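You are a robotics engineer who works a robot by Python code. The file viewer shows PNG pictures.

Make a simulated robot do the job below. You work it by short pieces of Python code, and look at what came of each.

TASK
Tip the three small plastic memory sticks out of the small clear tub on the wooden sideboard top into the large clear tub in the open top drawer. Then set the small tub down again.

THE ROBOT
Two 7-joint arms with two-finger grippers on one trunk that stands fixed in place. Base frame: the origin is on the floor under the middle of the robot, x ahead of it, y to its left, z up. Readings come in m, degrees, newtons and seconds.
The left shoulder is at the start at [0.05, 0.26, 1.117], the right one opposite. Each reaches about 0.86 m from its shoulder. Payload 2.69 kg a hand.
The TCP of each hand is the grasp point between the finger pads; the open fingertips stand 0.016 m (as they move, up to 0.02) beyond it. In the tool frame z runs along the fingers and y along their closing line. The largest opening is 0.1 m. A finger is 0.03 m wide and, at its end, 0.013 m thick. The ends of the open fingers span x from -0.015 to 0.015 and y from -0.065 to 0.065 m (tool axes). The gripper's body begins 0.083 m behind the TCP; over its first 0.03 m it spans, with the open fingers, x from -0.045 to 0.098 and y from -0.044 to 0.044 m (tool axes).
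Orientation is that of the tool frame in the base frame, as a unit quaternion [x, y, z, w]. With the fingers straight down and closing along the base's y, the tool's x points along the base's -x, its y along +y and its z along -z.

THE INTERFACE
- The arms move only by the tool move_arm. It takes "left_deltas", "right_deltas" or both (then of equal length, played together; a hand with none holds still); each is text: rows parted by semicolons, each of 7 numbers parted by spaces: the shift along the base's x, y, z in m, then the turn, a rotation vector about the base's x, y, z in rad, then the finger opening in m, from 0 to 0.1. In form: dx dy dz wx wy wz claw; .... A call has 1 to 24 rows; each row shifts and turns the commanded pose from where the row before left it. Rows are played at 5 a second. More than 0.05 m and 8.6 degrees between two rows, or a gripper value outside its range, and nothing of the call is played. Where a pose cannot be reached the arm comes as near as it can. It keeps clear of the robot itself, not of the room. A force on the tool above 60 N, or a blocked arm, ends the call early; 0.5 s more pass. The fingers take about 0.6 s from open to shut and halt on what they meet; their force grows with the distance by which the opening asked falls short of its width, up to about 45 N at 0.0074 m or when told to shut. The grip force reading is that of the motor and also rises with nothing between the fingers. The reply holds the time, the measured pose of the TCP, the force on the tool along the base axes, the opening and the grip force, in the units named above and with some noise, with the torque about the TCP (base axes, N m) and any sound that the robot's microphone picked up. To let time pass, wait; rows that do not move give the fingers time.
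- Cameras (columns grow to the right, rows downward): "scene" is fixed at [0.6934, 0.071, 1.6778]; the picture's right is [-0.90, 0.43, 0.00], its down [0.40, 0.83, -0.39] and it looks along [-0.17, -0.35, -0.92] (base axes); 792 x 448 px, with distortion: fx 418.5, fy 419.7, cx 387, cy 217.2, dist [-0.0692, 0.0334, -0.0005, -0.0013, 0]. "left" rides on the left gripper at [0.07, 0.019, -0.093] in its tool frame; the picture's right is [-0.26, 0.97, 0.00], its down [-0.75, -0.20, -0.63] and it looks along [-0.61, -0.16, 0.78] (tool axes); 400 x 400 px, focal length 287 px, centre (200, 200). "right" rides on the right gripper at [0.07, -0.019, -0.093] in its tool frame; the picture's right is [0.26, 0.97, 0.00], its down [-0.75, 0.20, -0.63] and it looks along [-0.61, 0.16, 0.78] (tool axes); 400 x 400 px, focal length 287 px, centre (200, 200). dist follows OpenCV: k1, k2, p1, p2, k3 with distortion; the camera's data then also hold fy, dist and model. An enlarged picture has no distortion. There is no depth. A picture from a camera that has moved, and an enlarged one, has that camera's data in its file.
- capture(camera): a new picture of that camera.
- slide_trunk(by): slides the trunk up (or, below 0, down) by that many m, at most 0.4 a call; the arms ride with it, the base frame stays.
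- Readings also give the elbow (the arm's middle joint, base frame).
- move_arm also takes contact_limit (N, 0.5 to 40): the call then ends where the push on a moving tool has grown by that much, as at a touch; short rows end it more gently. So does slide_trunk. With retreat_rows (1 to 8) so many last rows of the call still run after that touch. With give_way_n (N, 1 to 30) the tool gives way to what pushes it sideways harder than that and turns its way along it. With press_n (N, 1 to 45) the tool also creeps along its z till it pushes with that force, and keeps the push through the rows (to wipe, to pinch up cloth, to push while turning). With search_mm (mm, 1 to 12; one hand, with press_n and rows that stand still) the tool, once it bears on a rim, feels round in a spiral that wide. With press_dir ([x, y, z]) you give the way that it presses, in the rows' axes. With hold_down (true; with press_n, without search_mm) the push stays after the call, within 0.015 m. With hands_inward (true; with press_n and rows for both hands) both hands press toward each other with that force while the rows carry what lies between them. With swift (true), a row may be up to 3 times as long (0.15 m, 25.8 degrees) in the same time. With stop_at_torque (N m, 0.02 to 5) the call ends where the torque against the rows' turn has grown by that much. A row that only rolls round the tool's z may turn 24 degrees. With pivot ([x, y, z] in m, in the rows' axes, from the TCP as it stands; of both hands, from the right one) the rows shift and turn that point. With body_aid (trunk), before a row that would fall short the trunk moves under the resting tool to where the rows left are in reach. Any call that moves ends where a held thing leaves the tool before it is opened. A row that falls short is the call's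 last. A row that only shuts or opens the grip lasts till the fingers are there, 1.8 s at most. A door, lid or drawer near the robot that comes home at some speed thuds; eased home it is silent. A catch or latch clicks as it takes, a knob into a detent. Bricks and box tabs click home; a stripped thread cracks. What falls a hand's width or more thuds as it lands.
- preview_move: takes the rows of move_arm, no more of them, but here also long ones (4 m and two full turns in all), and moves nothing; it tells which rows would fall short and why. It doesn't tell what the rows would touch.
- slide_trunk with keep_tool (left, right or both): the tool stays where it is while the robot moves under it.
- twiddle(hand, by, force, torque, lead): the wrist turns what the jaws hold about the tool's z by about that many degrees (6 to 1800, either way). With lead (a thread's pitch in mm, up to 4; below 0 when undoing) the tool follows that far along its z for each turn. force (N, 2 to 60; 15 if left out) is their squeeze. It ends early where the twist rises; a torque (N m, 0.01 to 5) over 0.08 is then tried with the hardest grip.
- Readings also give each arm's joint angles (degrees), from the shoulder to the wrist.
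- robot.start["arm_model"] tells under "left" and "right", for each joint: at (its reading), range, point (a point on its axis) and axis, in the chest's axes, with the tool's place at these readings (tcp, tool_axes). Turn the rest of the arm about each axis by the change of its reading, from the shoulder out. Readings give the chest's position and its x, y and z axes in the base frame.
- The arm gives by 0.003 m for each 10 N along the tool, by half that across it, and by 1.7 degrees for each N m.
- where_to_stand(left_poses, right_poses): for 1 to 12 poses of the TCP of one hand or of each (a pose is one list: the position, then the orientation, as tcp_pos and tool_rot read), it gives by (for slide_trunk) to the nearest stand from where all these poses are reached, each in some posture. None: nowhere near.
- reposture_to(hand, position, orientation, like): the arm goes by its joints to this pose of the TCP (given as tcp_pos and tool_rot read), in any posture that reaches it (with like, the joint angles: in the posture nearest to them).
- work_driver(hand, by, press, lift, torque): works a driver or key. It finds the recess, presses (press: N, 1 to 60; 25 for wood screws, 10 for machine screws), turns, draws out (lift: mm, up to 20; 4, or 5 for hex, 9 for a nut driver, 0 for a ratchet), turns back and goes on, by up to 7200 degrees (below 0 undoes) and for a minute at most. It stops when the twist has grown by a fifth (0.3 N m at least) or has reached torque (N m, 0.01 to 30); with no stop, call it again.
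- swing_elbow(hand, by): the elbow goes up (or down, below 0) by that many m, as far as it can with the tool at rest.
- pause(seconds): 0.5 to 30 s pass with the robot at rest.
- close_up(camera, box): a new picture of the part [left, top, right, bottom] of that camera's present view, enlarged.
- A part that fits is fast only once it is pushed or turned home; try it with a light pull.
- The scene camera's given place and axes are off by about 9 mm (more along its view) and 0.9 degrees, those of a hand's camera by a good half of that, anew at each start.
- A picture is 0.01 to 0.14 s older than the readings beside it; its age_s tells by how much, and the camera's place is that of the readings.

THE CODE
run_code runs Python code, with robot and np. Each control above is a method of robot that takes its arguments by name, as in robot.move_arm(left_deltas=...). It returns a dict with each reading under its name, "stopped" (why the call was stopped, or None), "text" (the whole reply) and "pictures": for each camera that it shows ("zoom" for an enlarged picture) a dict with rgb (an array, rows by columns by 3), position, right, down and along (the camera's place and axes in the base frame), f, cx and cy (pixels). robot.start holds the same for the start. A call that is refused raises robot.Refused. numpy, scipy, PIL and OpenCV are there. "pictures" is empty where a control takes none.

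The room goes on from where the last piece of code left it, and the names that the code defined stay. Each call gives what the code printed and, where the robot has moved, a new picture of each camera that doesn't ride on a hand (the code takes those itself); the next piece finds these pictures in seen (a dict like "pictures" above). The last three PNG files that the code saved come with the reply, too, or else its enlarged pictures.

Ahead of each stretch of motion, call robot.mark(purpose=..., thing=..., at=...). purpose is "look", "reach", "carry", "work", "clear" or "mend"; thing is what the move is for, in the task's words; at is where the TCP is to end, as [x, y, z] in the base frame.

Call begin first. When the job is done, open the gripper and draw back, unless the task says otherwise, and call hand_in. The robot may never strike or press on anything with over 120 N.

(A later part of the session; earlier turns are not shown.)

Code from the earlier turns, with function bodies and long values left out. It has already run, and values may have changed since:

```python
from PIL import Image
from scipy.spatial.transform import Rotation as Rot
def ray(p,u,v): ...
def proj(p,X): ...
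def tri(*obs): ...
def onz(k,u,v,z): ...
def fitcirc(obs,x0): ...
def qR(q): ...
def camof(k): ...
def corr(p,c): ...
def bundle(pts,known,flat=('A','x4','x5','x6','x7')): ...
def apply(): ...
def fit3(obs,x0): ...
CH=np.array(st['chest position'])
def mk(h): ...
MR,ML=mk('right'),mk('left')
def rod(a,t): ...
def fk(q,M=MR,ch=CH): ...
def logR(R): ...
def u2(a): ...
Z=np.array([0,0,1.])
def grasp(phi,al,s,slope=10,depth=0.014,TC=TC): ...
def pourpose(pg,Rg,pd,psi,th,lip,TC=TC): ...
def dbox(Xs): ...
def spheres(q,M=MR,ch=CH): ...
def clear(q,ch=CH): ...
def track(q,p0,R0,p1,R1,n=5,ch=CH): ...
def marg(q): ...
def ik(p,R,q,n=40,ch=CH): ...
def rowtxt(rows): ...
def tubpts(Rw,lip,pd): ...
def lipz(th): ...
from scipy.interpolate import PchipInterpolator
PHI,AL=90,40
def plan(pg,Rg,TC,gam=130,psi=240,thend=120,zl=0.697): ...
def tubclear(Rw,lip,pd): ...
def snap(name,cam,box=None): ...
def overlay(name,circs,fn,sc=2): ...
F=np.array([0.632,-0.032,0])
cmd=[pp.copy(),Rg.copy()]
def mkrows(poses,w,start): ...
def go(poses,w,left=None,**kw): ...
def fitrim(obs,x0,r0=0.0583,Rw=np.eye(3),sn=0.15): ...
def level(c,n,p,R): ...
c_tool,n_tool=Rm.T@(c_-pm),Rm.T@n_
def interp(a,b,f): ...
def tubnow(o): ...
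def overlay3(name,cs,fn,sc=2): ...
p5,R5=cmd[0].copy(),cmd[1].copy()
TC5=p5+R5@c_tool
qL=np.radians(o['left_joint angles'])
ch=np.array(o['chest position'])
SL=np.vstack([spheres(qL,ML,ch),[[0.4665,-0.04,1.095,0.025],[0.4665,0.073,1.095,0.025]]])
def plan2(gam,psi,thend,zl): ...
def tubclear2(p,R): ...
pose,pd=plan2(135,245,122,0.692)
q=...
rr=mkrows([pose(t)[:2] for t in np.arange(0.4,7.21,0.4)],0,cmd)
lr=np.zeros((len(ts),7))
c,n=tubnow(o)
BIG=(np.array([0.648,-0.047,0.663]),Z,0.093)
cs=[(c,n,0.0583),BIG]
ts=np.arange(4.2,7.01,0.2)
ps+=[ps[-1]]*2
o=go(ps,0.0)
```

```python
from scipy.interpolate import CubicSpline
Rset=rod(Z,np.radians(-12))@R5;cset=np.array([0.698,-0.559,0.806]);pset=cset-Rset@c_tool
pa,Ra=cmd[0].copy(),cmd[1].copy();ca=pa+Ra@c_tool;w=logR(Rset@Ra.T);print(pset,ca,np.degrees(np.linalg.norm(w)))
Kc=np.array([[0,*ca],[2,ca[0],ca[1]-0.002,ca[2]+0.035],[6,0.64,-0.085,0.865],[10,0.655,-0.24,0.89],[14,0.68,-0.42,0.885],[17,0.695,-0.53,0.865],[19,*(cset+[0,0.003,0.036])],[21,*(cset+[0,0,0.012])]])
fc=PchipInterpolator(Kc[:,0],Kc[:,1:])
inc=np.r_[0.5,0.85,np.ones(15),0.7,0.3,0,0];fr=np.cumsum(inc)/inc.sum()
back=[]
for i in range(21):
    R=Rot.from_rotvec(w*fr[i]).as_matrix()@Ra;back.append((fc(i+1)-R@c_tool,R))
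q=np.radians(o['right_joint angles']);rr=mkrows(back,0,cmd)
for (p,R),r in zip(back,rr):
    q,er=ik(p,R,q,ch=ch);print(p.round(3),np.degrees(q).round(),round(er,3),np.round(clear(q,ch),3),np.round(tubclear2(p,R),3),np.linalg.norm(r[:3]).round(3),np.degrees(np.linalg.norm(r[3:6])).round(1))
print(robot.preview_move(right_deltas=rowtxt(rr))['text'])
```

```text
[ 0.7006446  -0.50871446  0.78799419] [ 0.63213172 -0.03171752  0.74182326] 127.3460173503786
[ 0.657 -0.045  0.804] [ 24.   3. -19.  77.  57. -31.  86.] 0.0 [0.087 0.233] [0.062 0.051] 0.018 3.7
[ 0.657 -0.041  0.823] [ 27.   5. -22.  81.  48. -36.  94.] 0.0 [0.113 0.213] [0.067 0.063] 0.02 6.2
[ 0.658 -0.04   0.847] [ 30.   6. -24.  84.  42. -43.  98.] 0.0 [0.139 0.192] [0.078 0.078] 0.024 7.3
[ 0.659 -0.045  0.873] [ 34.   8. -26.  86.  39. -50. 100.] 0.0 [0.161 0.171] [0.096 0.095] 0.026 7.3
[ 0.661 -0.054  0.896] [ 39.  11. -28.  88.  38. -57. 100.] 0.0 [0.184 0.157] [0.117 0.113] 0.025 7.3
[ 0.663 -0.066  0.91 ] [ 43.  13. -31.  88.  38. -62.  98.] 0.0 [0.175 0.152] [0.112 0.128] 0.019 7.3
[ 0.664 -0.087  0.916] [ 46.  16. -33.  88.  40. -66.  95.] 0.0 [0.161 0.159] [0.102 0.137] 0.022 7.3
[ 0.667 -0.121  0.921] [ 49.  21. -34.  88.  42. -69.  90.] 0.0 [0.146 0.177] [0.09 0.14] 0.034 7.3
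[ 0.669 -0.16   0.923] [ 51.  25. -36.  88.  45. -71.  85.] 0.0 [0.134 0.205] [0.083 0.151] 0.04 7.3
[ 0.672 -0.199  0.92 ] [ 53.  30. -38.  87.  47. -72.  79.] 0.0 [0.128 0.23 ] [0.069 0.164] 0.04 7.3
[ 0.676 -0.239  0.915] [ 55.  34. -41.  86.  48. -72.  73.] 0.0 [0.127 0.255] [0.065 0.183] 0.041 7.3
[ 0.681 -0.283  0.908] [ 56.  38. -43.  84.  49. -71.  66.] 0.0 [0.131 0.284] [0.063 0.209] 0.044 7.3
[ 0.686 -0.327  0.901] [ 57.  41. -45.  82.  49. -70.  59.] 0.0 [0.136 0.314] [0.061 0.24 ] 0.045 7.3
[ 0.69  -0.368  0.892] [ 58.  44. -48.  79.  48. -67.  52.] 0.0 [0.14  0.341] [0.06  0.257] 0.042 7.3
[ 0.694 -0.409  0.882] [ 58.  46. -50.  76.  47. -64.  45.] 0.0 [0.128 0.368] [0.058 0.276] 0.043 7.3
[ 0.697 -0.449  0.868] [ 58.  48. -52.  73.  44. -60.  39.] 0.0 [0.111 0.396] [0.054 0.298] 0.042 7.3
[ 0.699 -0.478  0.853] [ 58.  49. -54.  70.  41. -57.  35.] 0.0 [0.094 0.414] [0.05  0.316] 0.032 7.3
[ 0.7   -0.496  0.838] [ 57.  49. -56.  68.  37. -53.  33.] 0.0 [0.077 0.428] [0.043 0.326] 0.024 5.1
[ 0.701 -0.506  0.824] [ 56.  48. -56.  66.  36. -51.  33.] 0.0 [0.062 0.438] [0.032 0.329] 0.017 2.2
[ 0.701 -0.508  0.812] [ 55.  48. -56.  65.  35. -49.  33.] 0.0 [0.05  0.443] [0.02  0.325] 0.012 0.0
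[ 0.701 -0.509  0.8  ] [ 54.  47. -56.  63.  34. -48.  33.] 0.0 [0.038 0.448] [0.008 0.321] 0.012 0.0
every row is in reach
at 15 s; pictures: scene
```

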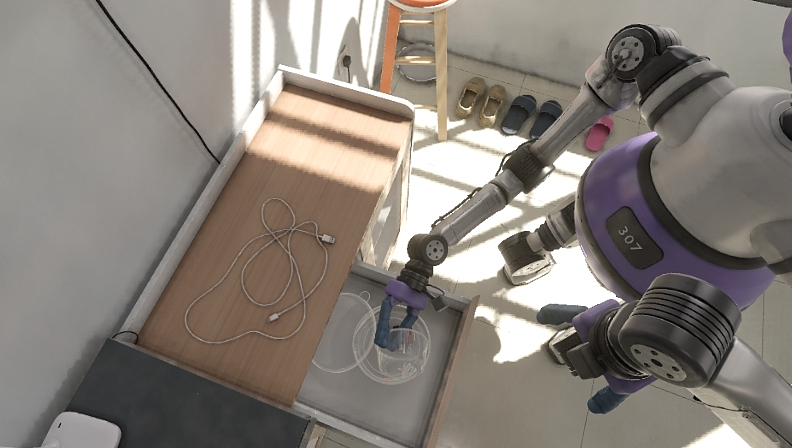

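```python
robot.mark(purpose='carry',thing='small clear tub',at=[float(v) for v in pset])
o=go(back,0.0)
assert not o['stopped']
o=go([(pset+Z*d,Rset) for d in(0.008,0.004,0.001,-0.002,-0.005)],0.0,contact_limit=2.5)
c,n=tubnow(o);print(c,n);cs=[(c,n,0.0583),(c-0.058*n,n,0.045)]
snap('r7','right');overlay3('r7',cs,'a.png');snap('s7','scene',[240,100,370,200]);overlay3('s7',cs,'b.png')
```

```text
time_s: 19.4
left_tcp_pos: [0.462, 0.116, 1.1171]
left_tool_rot: [0.0, 1.0, 0.0, -0.001]
left_force: [0.2, 0.1, -0.2]
left_wrist_torque: [0.04, -0.03, 0.03]
left_width: 0.1001
left_grasp_force: 0.1
left_joint angles: [114.5, 27.1, -86.4, 90.9, -67.4, 103.9, -112.8]
left_elbow: [0.3268, 0.3925, 1.2358]
right_tcp_pos: [0.7002, -0.509, 0.7998]
right_tool_rot: [0.072, 0.917, -0.122, 0.373]
right_force: [-0.2, 0.2, -0.3]
right_wrist_torque: [0.01, 0.02, 0.01]
right_width: 0.0041
right_grasp_force: 42.7
right_joint angles: [46.6, 42.4, -39.3, 63.4, 28.3, -51.5, 24.9]
right_elbow: [0.2436, -0.4731, 0.9473]
right joints allow a turn about the tool's z of: [280.0, -250.0]
trunk travel left (down, up): [-0.17, 0.153]
chest position: [0.0004, 0.0005, 1.1107]
chest axes: [[1.0, 0.0, 0.0001], [0.0, 1.0, -0.0001], [-0.0001, 0.0001, 1.0]]
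cmd [ 0.7006 -0.5087  0.8   ] rot err [ 0.09  0.04 -0.15]
time_s: 20.7
left_tcp_pos: [0.4621, 0.116, 1.117]
left_tool_rot: [0.0, 1.0, 0.0, -0.001]
left_force: [-0.1, 0.5, 0.8]
left_wrist_torque: [-0.03, -0.01, 0.02]
left_width: 0.1001
left_grasp_force: 0.0
left_joint angles: [114.5, 27.1, -86.4, 90.8, -67.4, 103.9, -112.8]
left_elbow: [0.3268, 0.3925, 1.2358]
right_tcp_pos: [0.7014, -0.5081, 0.7918]
right_tool_rot: [0.07, 0.917, -0.12, 0.374]
right_force: [0.3, 1.3, 0.2]
right_wrist_torque: [0.01, 0.01, -0.01]
right_width: 0.0041
right_grasp_force: 42.8
right_joint angles: [46.3, 41.9, -39.3, 62.5, 27.9, -50.7, 24.9]
right_elbow: [0.2435, -0.4688, 0.9446]
right joints allow a turn about the tool's z of: [280.0, -250.0]
trunk travel left (down, up): [-0.169, 0.154]
chest position: [0.0004, 0.0004, 1.1106]
chest axes: [[1.0, 0.0, 0.0], [0.0, 1.0, 0.0], [0.0, 0.0, 1.0]]
stopped in row 4 (right hand): the force on the tool changed by as much as was asked; the commanded pose now lies on the row's line, as far along as the tool got
cmd [ 0.7014 -0.5081  0.7918] rot err [0. 0. 0.]
[ 0.69888141 -0.55845661  0.80962434] [-9.35376931e-04 -3.55938061e-03  9.99993228e-01]
at 21 s; pictures: scene, a.png, b.png
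```

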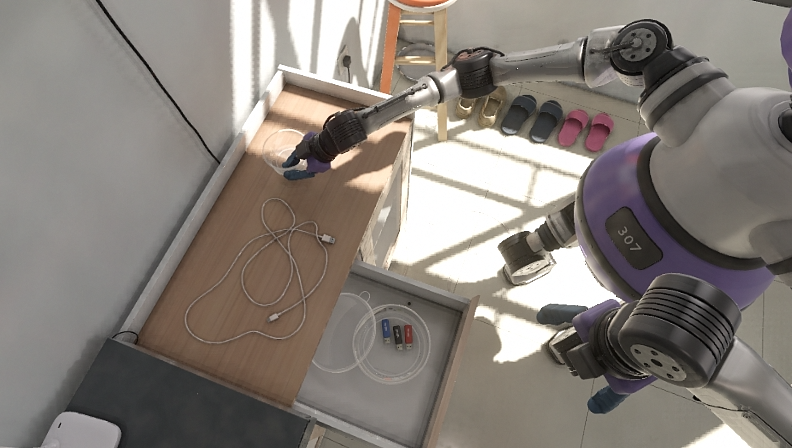

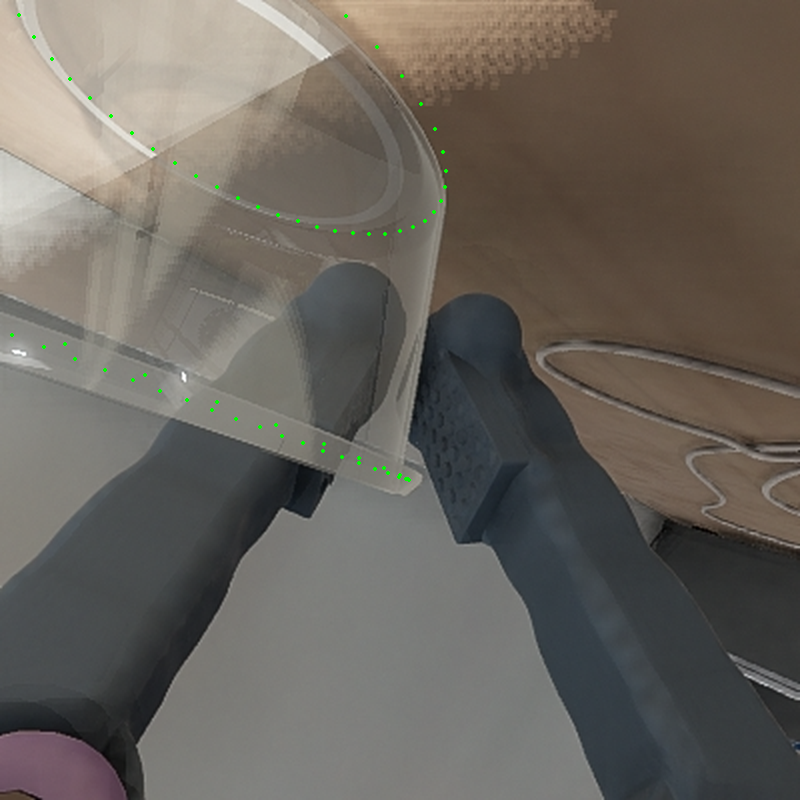

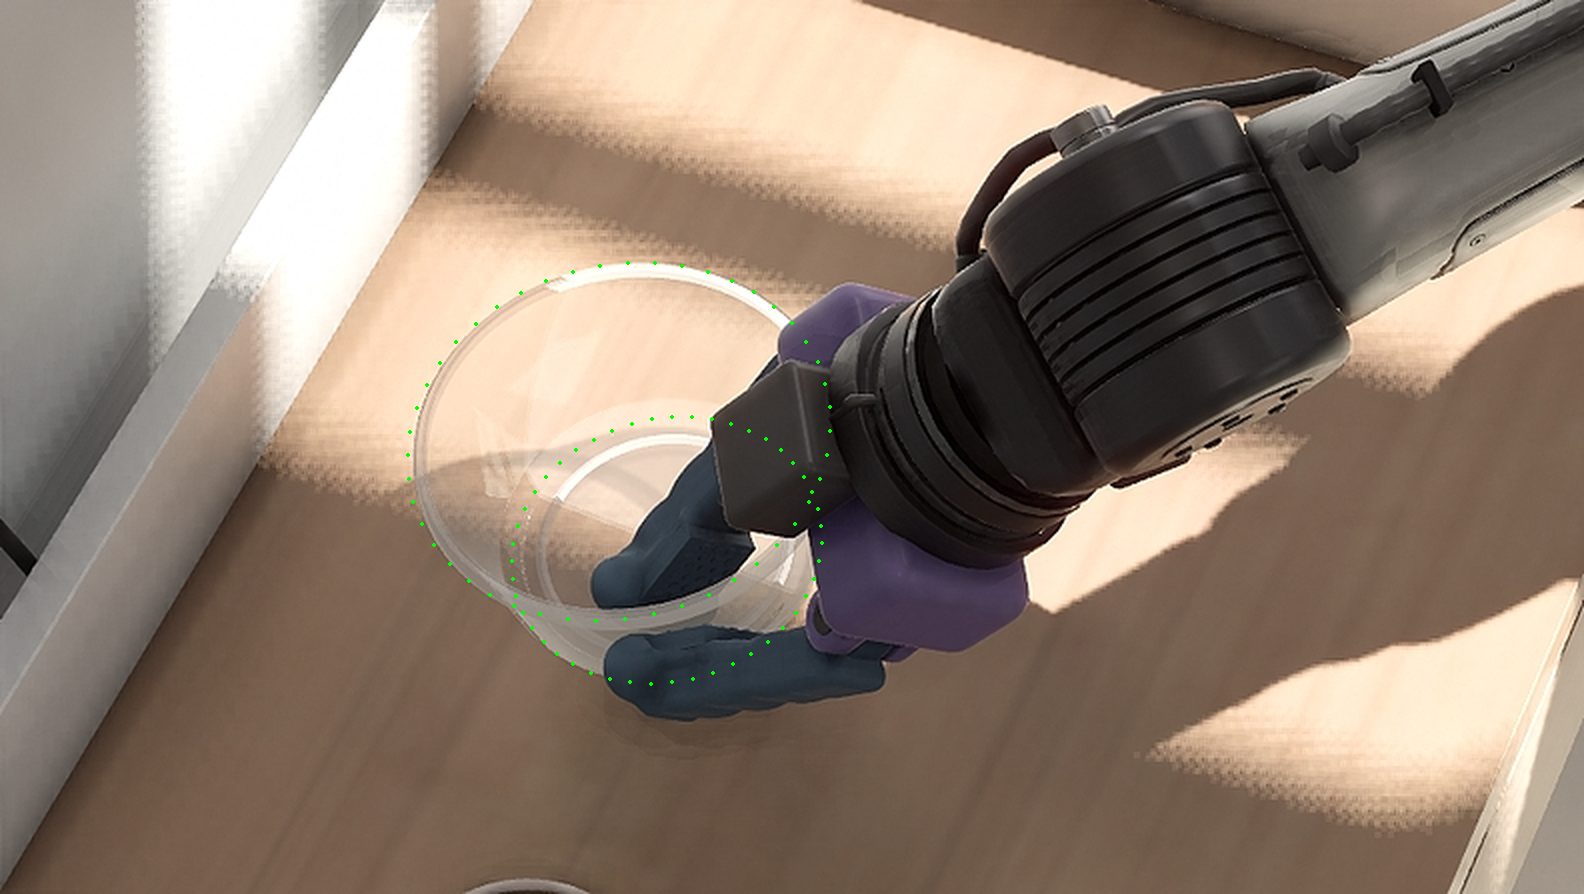

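```python
pa,Ra=cmd[0].copy(),cmd[1].copy()
upw=np.cos(np.radians(10))*Z+np.sin(np.radians(10))*u2(78);d=0.35*(-Ra[:,2])+0.65*upw;d/=np.linalg.norm(d);print(d)
path=[pa,pa]+[pa+d*s_ for s_ in(0.008,0.025,0.048)]+[pa+d*0.048+v for v in np.array([[-0.014,0.006,0.026],[-0.036,0.013,0.05],[-0.06,0.02,0.068],[-0.075,0.024,0.076]])]
robot.mark(purpose='clear',thing='small clear tub',at=[float(v) for v in path[-1]])
o=go([(p,Ra) for p in path],[0.016,0.032,0.032,0.032,0.032,0.04,0.07,0.1,0.1])
snap('s8','scene',[240,110,340,200]);overlay3('s8',[(np.array([0.698,-0.5592,0.808]),Z,0.0583)],'a.png',1)
Image.fromarray(snap('s9','scene',[305,280,445,395])['rgb']).save('b.png')
Image.fromarray(snap('l9','left',[80,70,240,230])['rgb']).resize((800,800),Image.LANCZOS).save('c.png')
```

```text
[-0.22656773  0.22123924  0.94853585]
time_s: 23.6
left_tcp_pos: [0.4621, 0.1159, 1.1171]
left_tool_rot: [0.0, 1.0, 0.0, -0.001]
left_force: [0.1, -0.4, -0.2]
left_wrist_torque: [0.01, 0.0, 0.02]
left_width: 0.1001
left_grasp_force: 0.0
left_joint angles: [114.5, 27.1, -86.4, 90.8, -67.4, 103.9, -112.8]
left_elbow: [0.3268, 0.3925, 1.2358]
right_tcp_pos: [0.6149, -0.4733, 0.9137]
right_tool_rot: [0.071, 0.916, -0.122, 0.375]
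right_force: [0.3, 0.1, 0.6]
right_wrist_torque: [-0.04, 0.06, -0.02]
right_width: 0.0996
right_grasp_force: 0.0
right_joint angles: [41.1, 56.7, -32.7, 97.5, 33.0, -73.1, 34.1]
right_elbow: [0.1893, -0.5303, 0.9793]
right joints allow a turn about the tool's z of: [230.0, -220.0]
trunk travel left (down, up): [-0.169, 0.154]
chest position: [0.0004, 0.0004, 1.1106]
chest axes: [[1.0, 0.0, 0.0], [0.0, 1.0, 0.0], [0.0, 0.0, 1.0]]
cmd [ 0.6155 -0.4735  0.9133] rot err [-0.19 -0.15 -0.19]
at 24 s; pictures: scene, a.png, b.png, c.png
```

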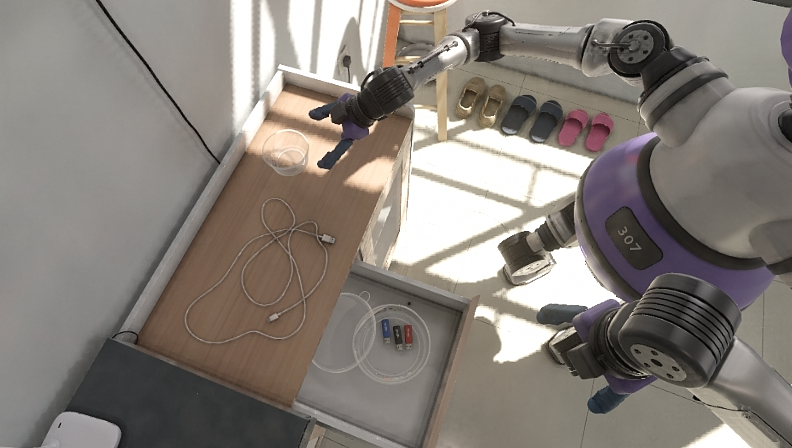

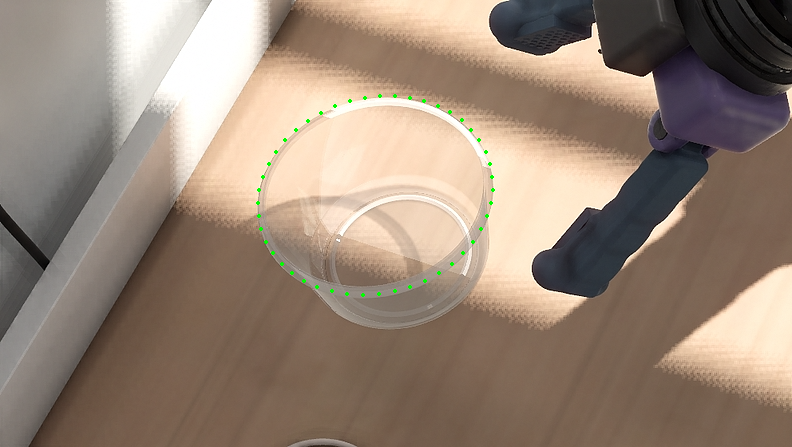

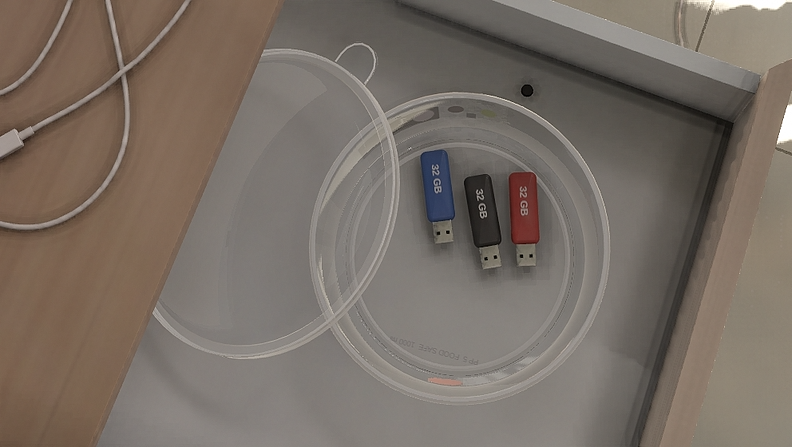

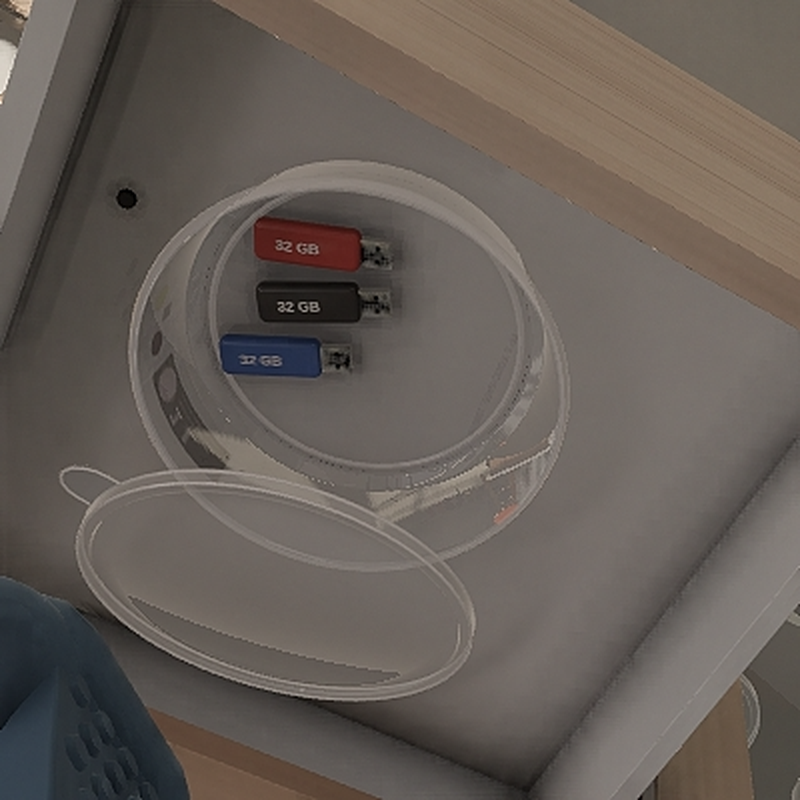

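Request:
hand_in()

```text
Handed in.
```

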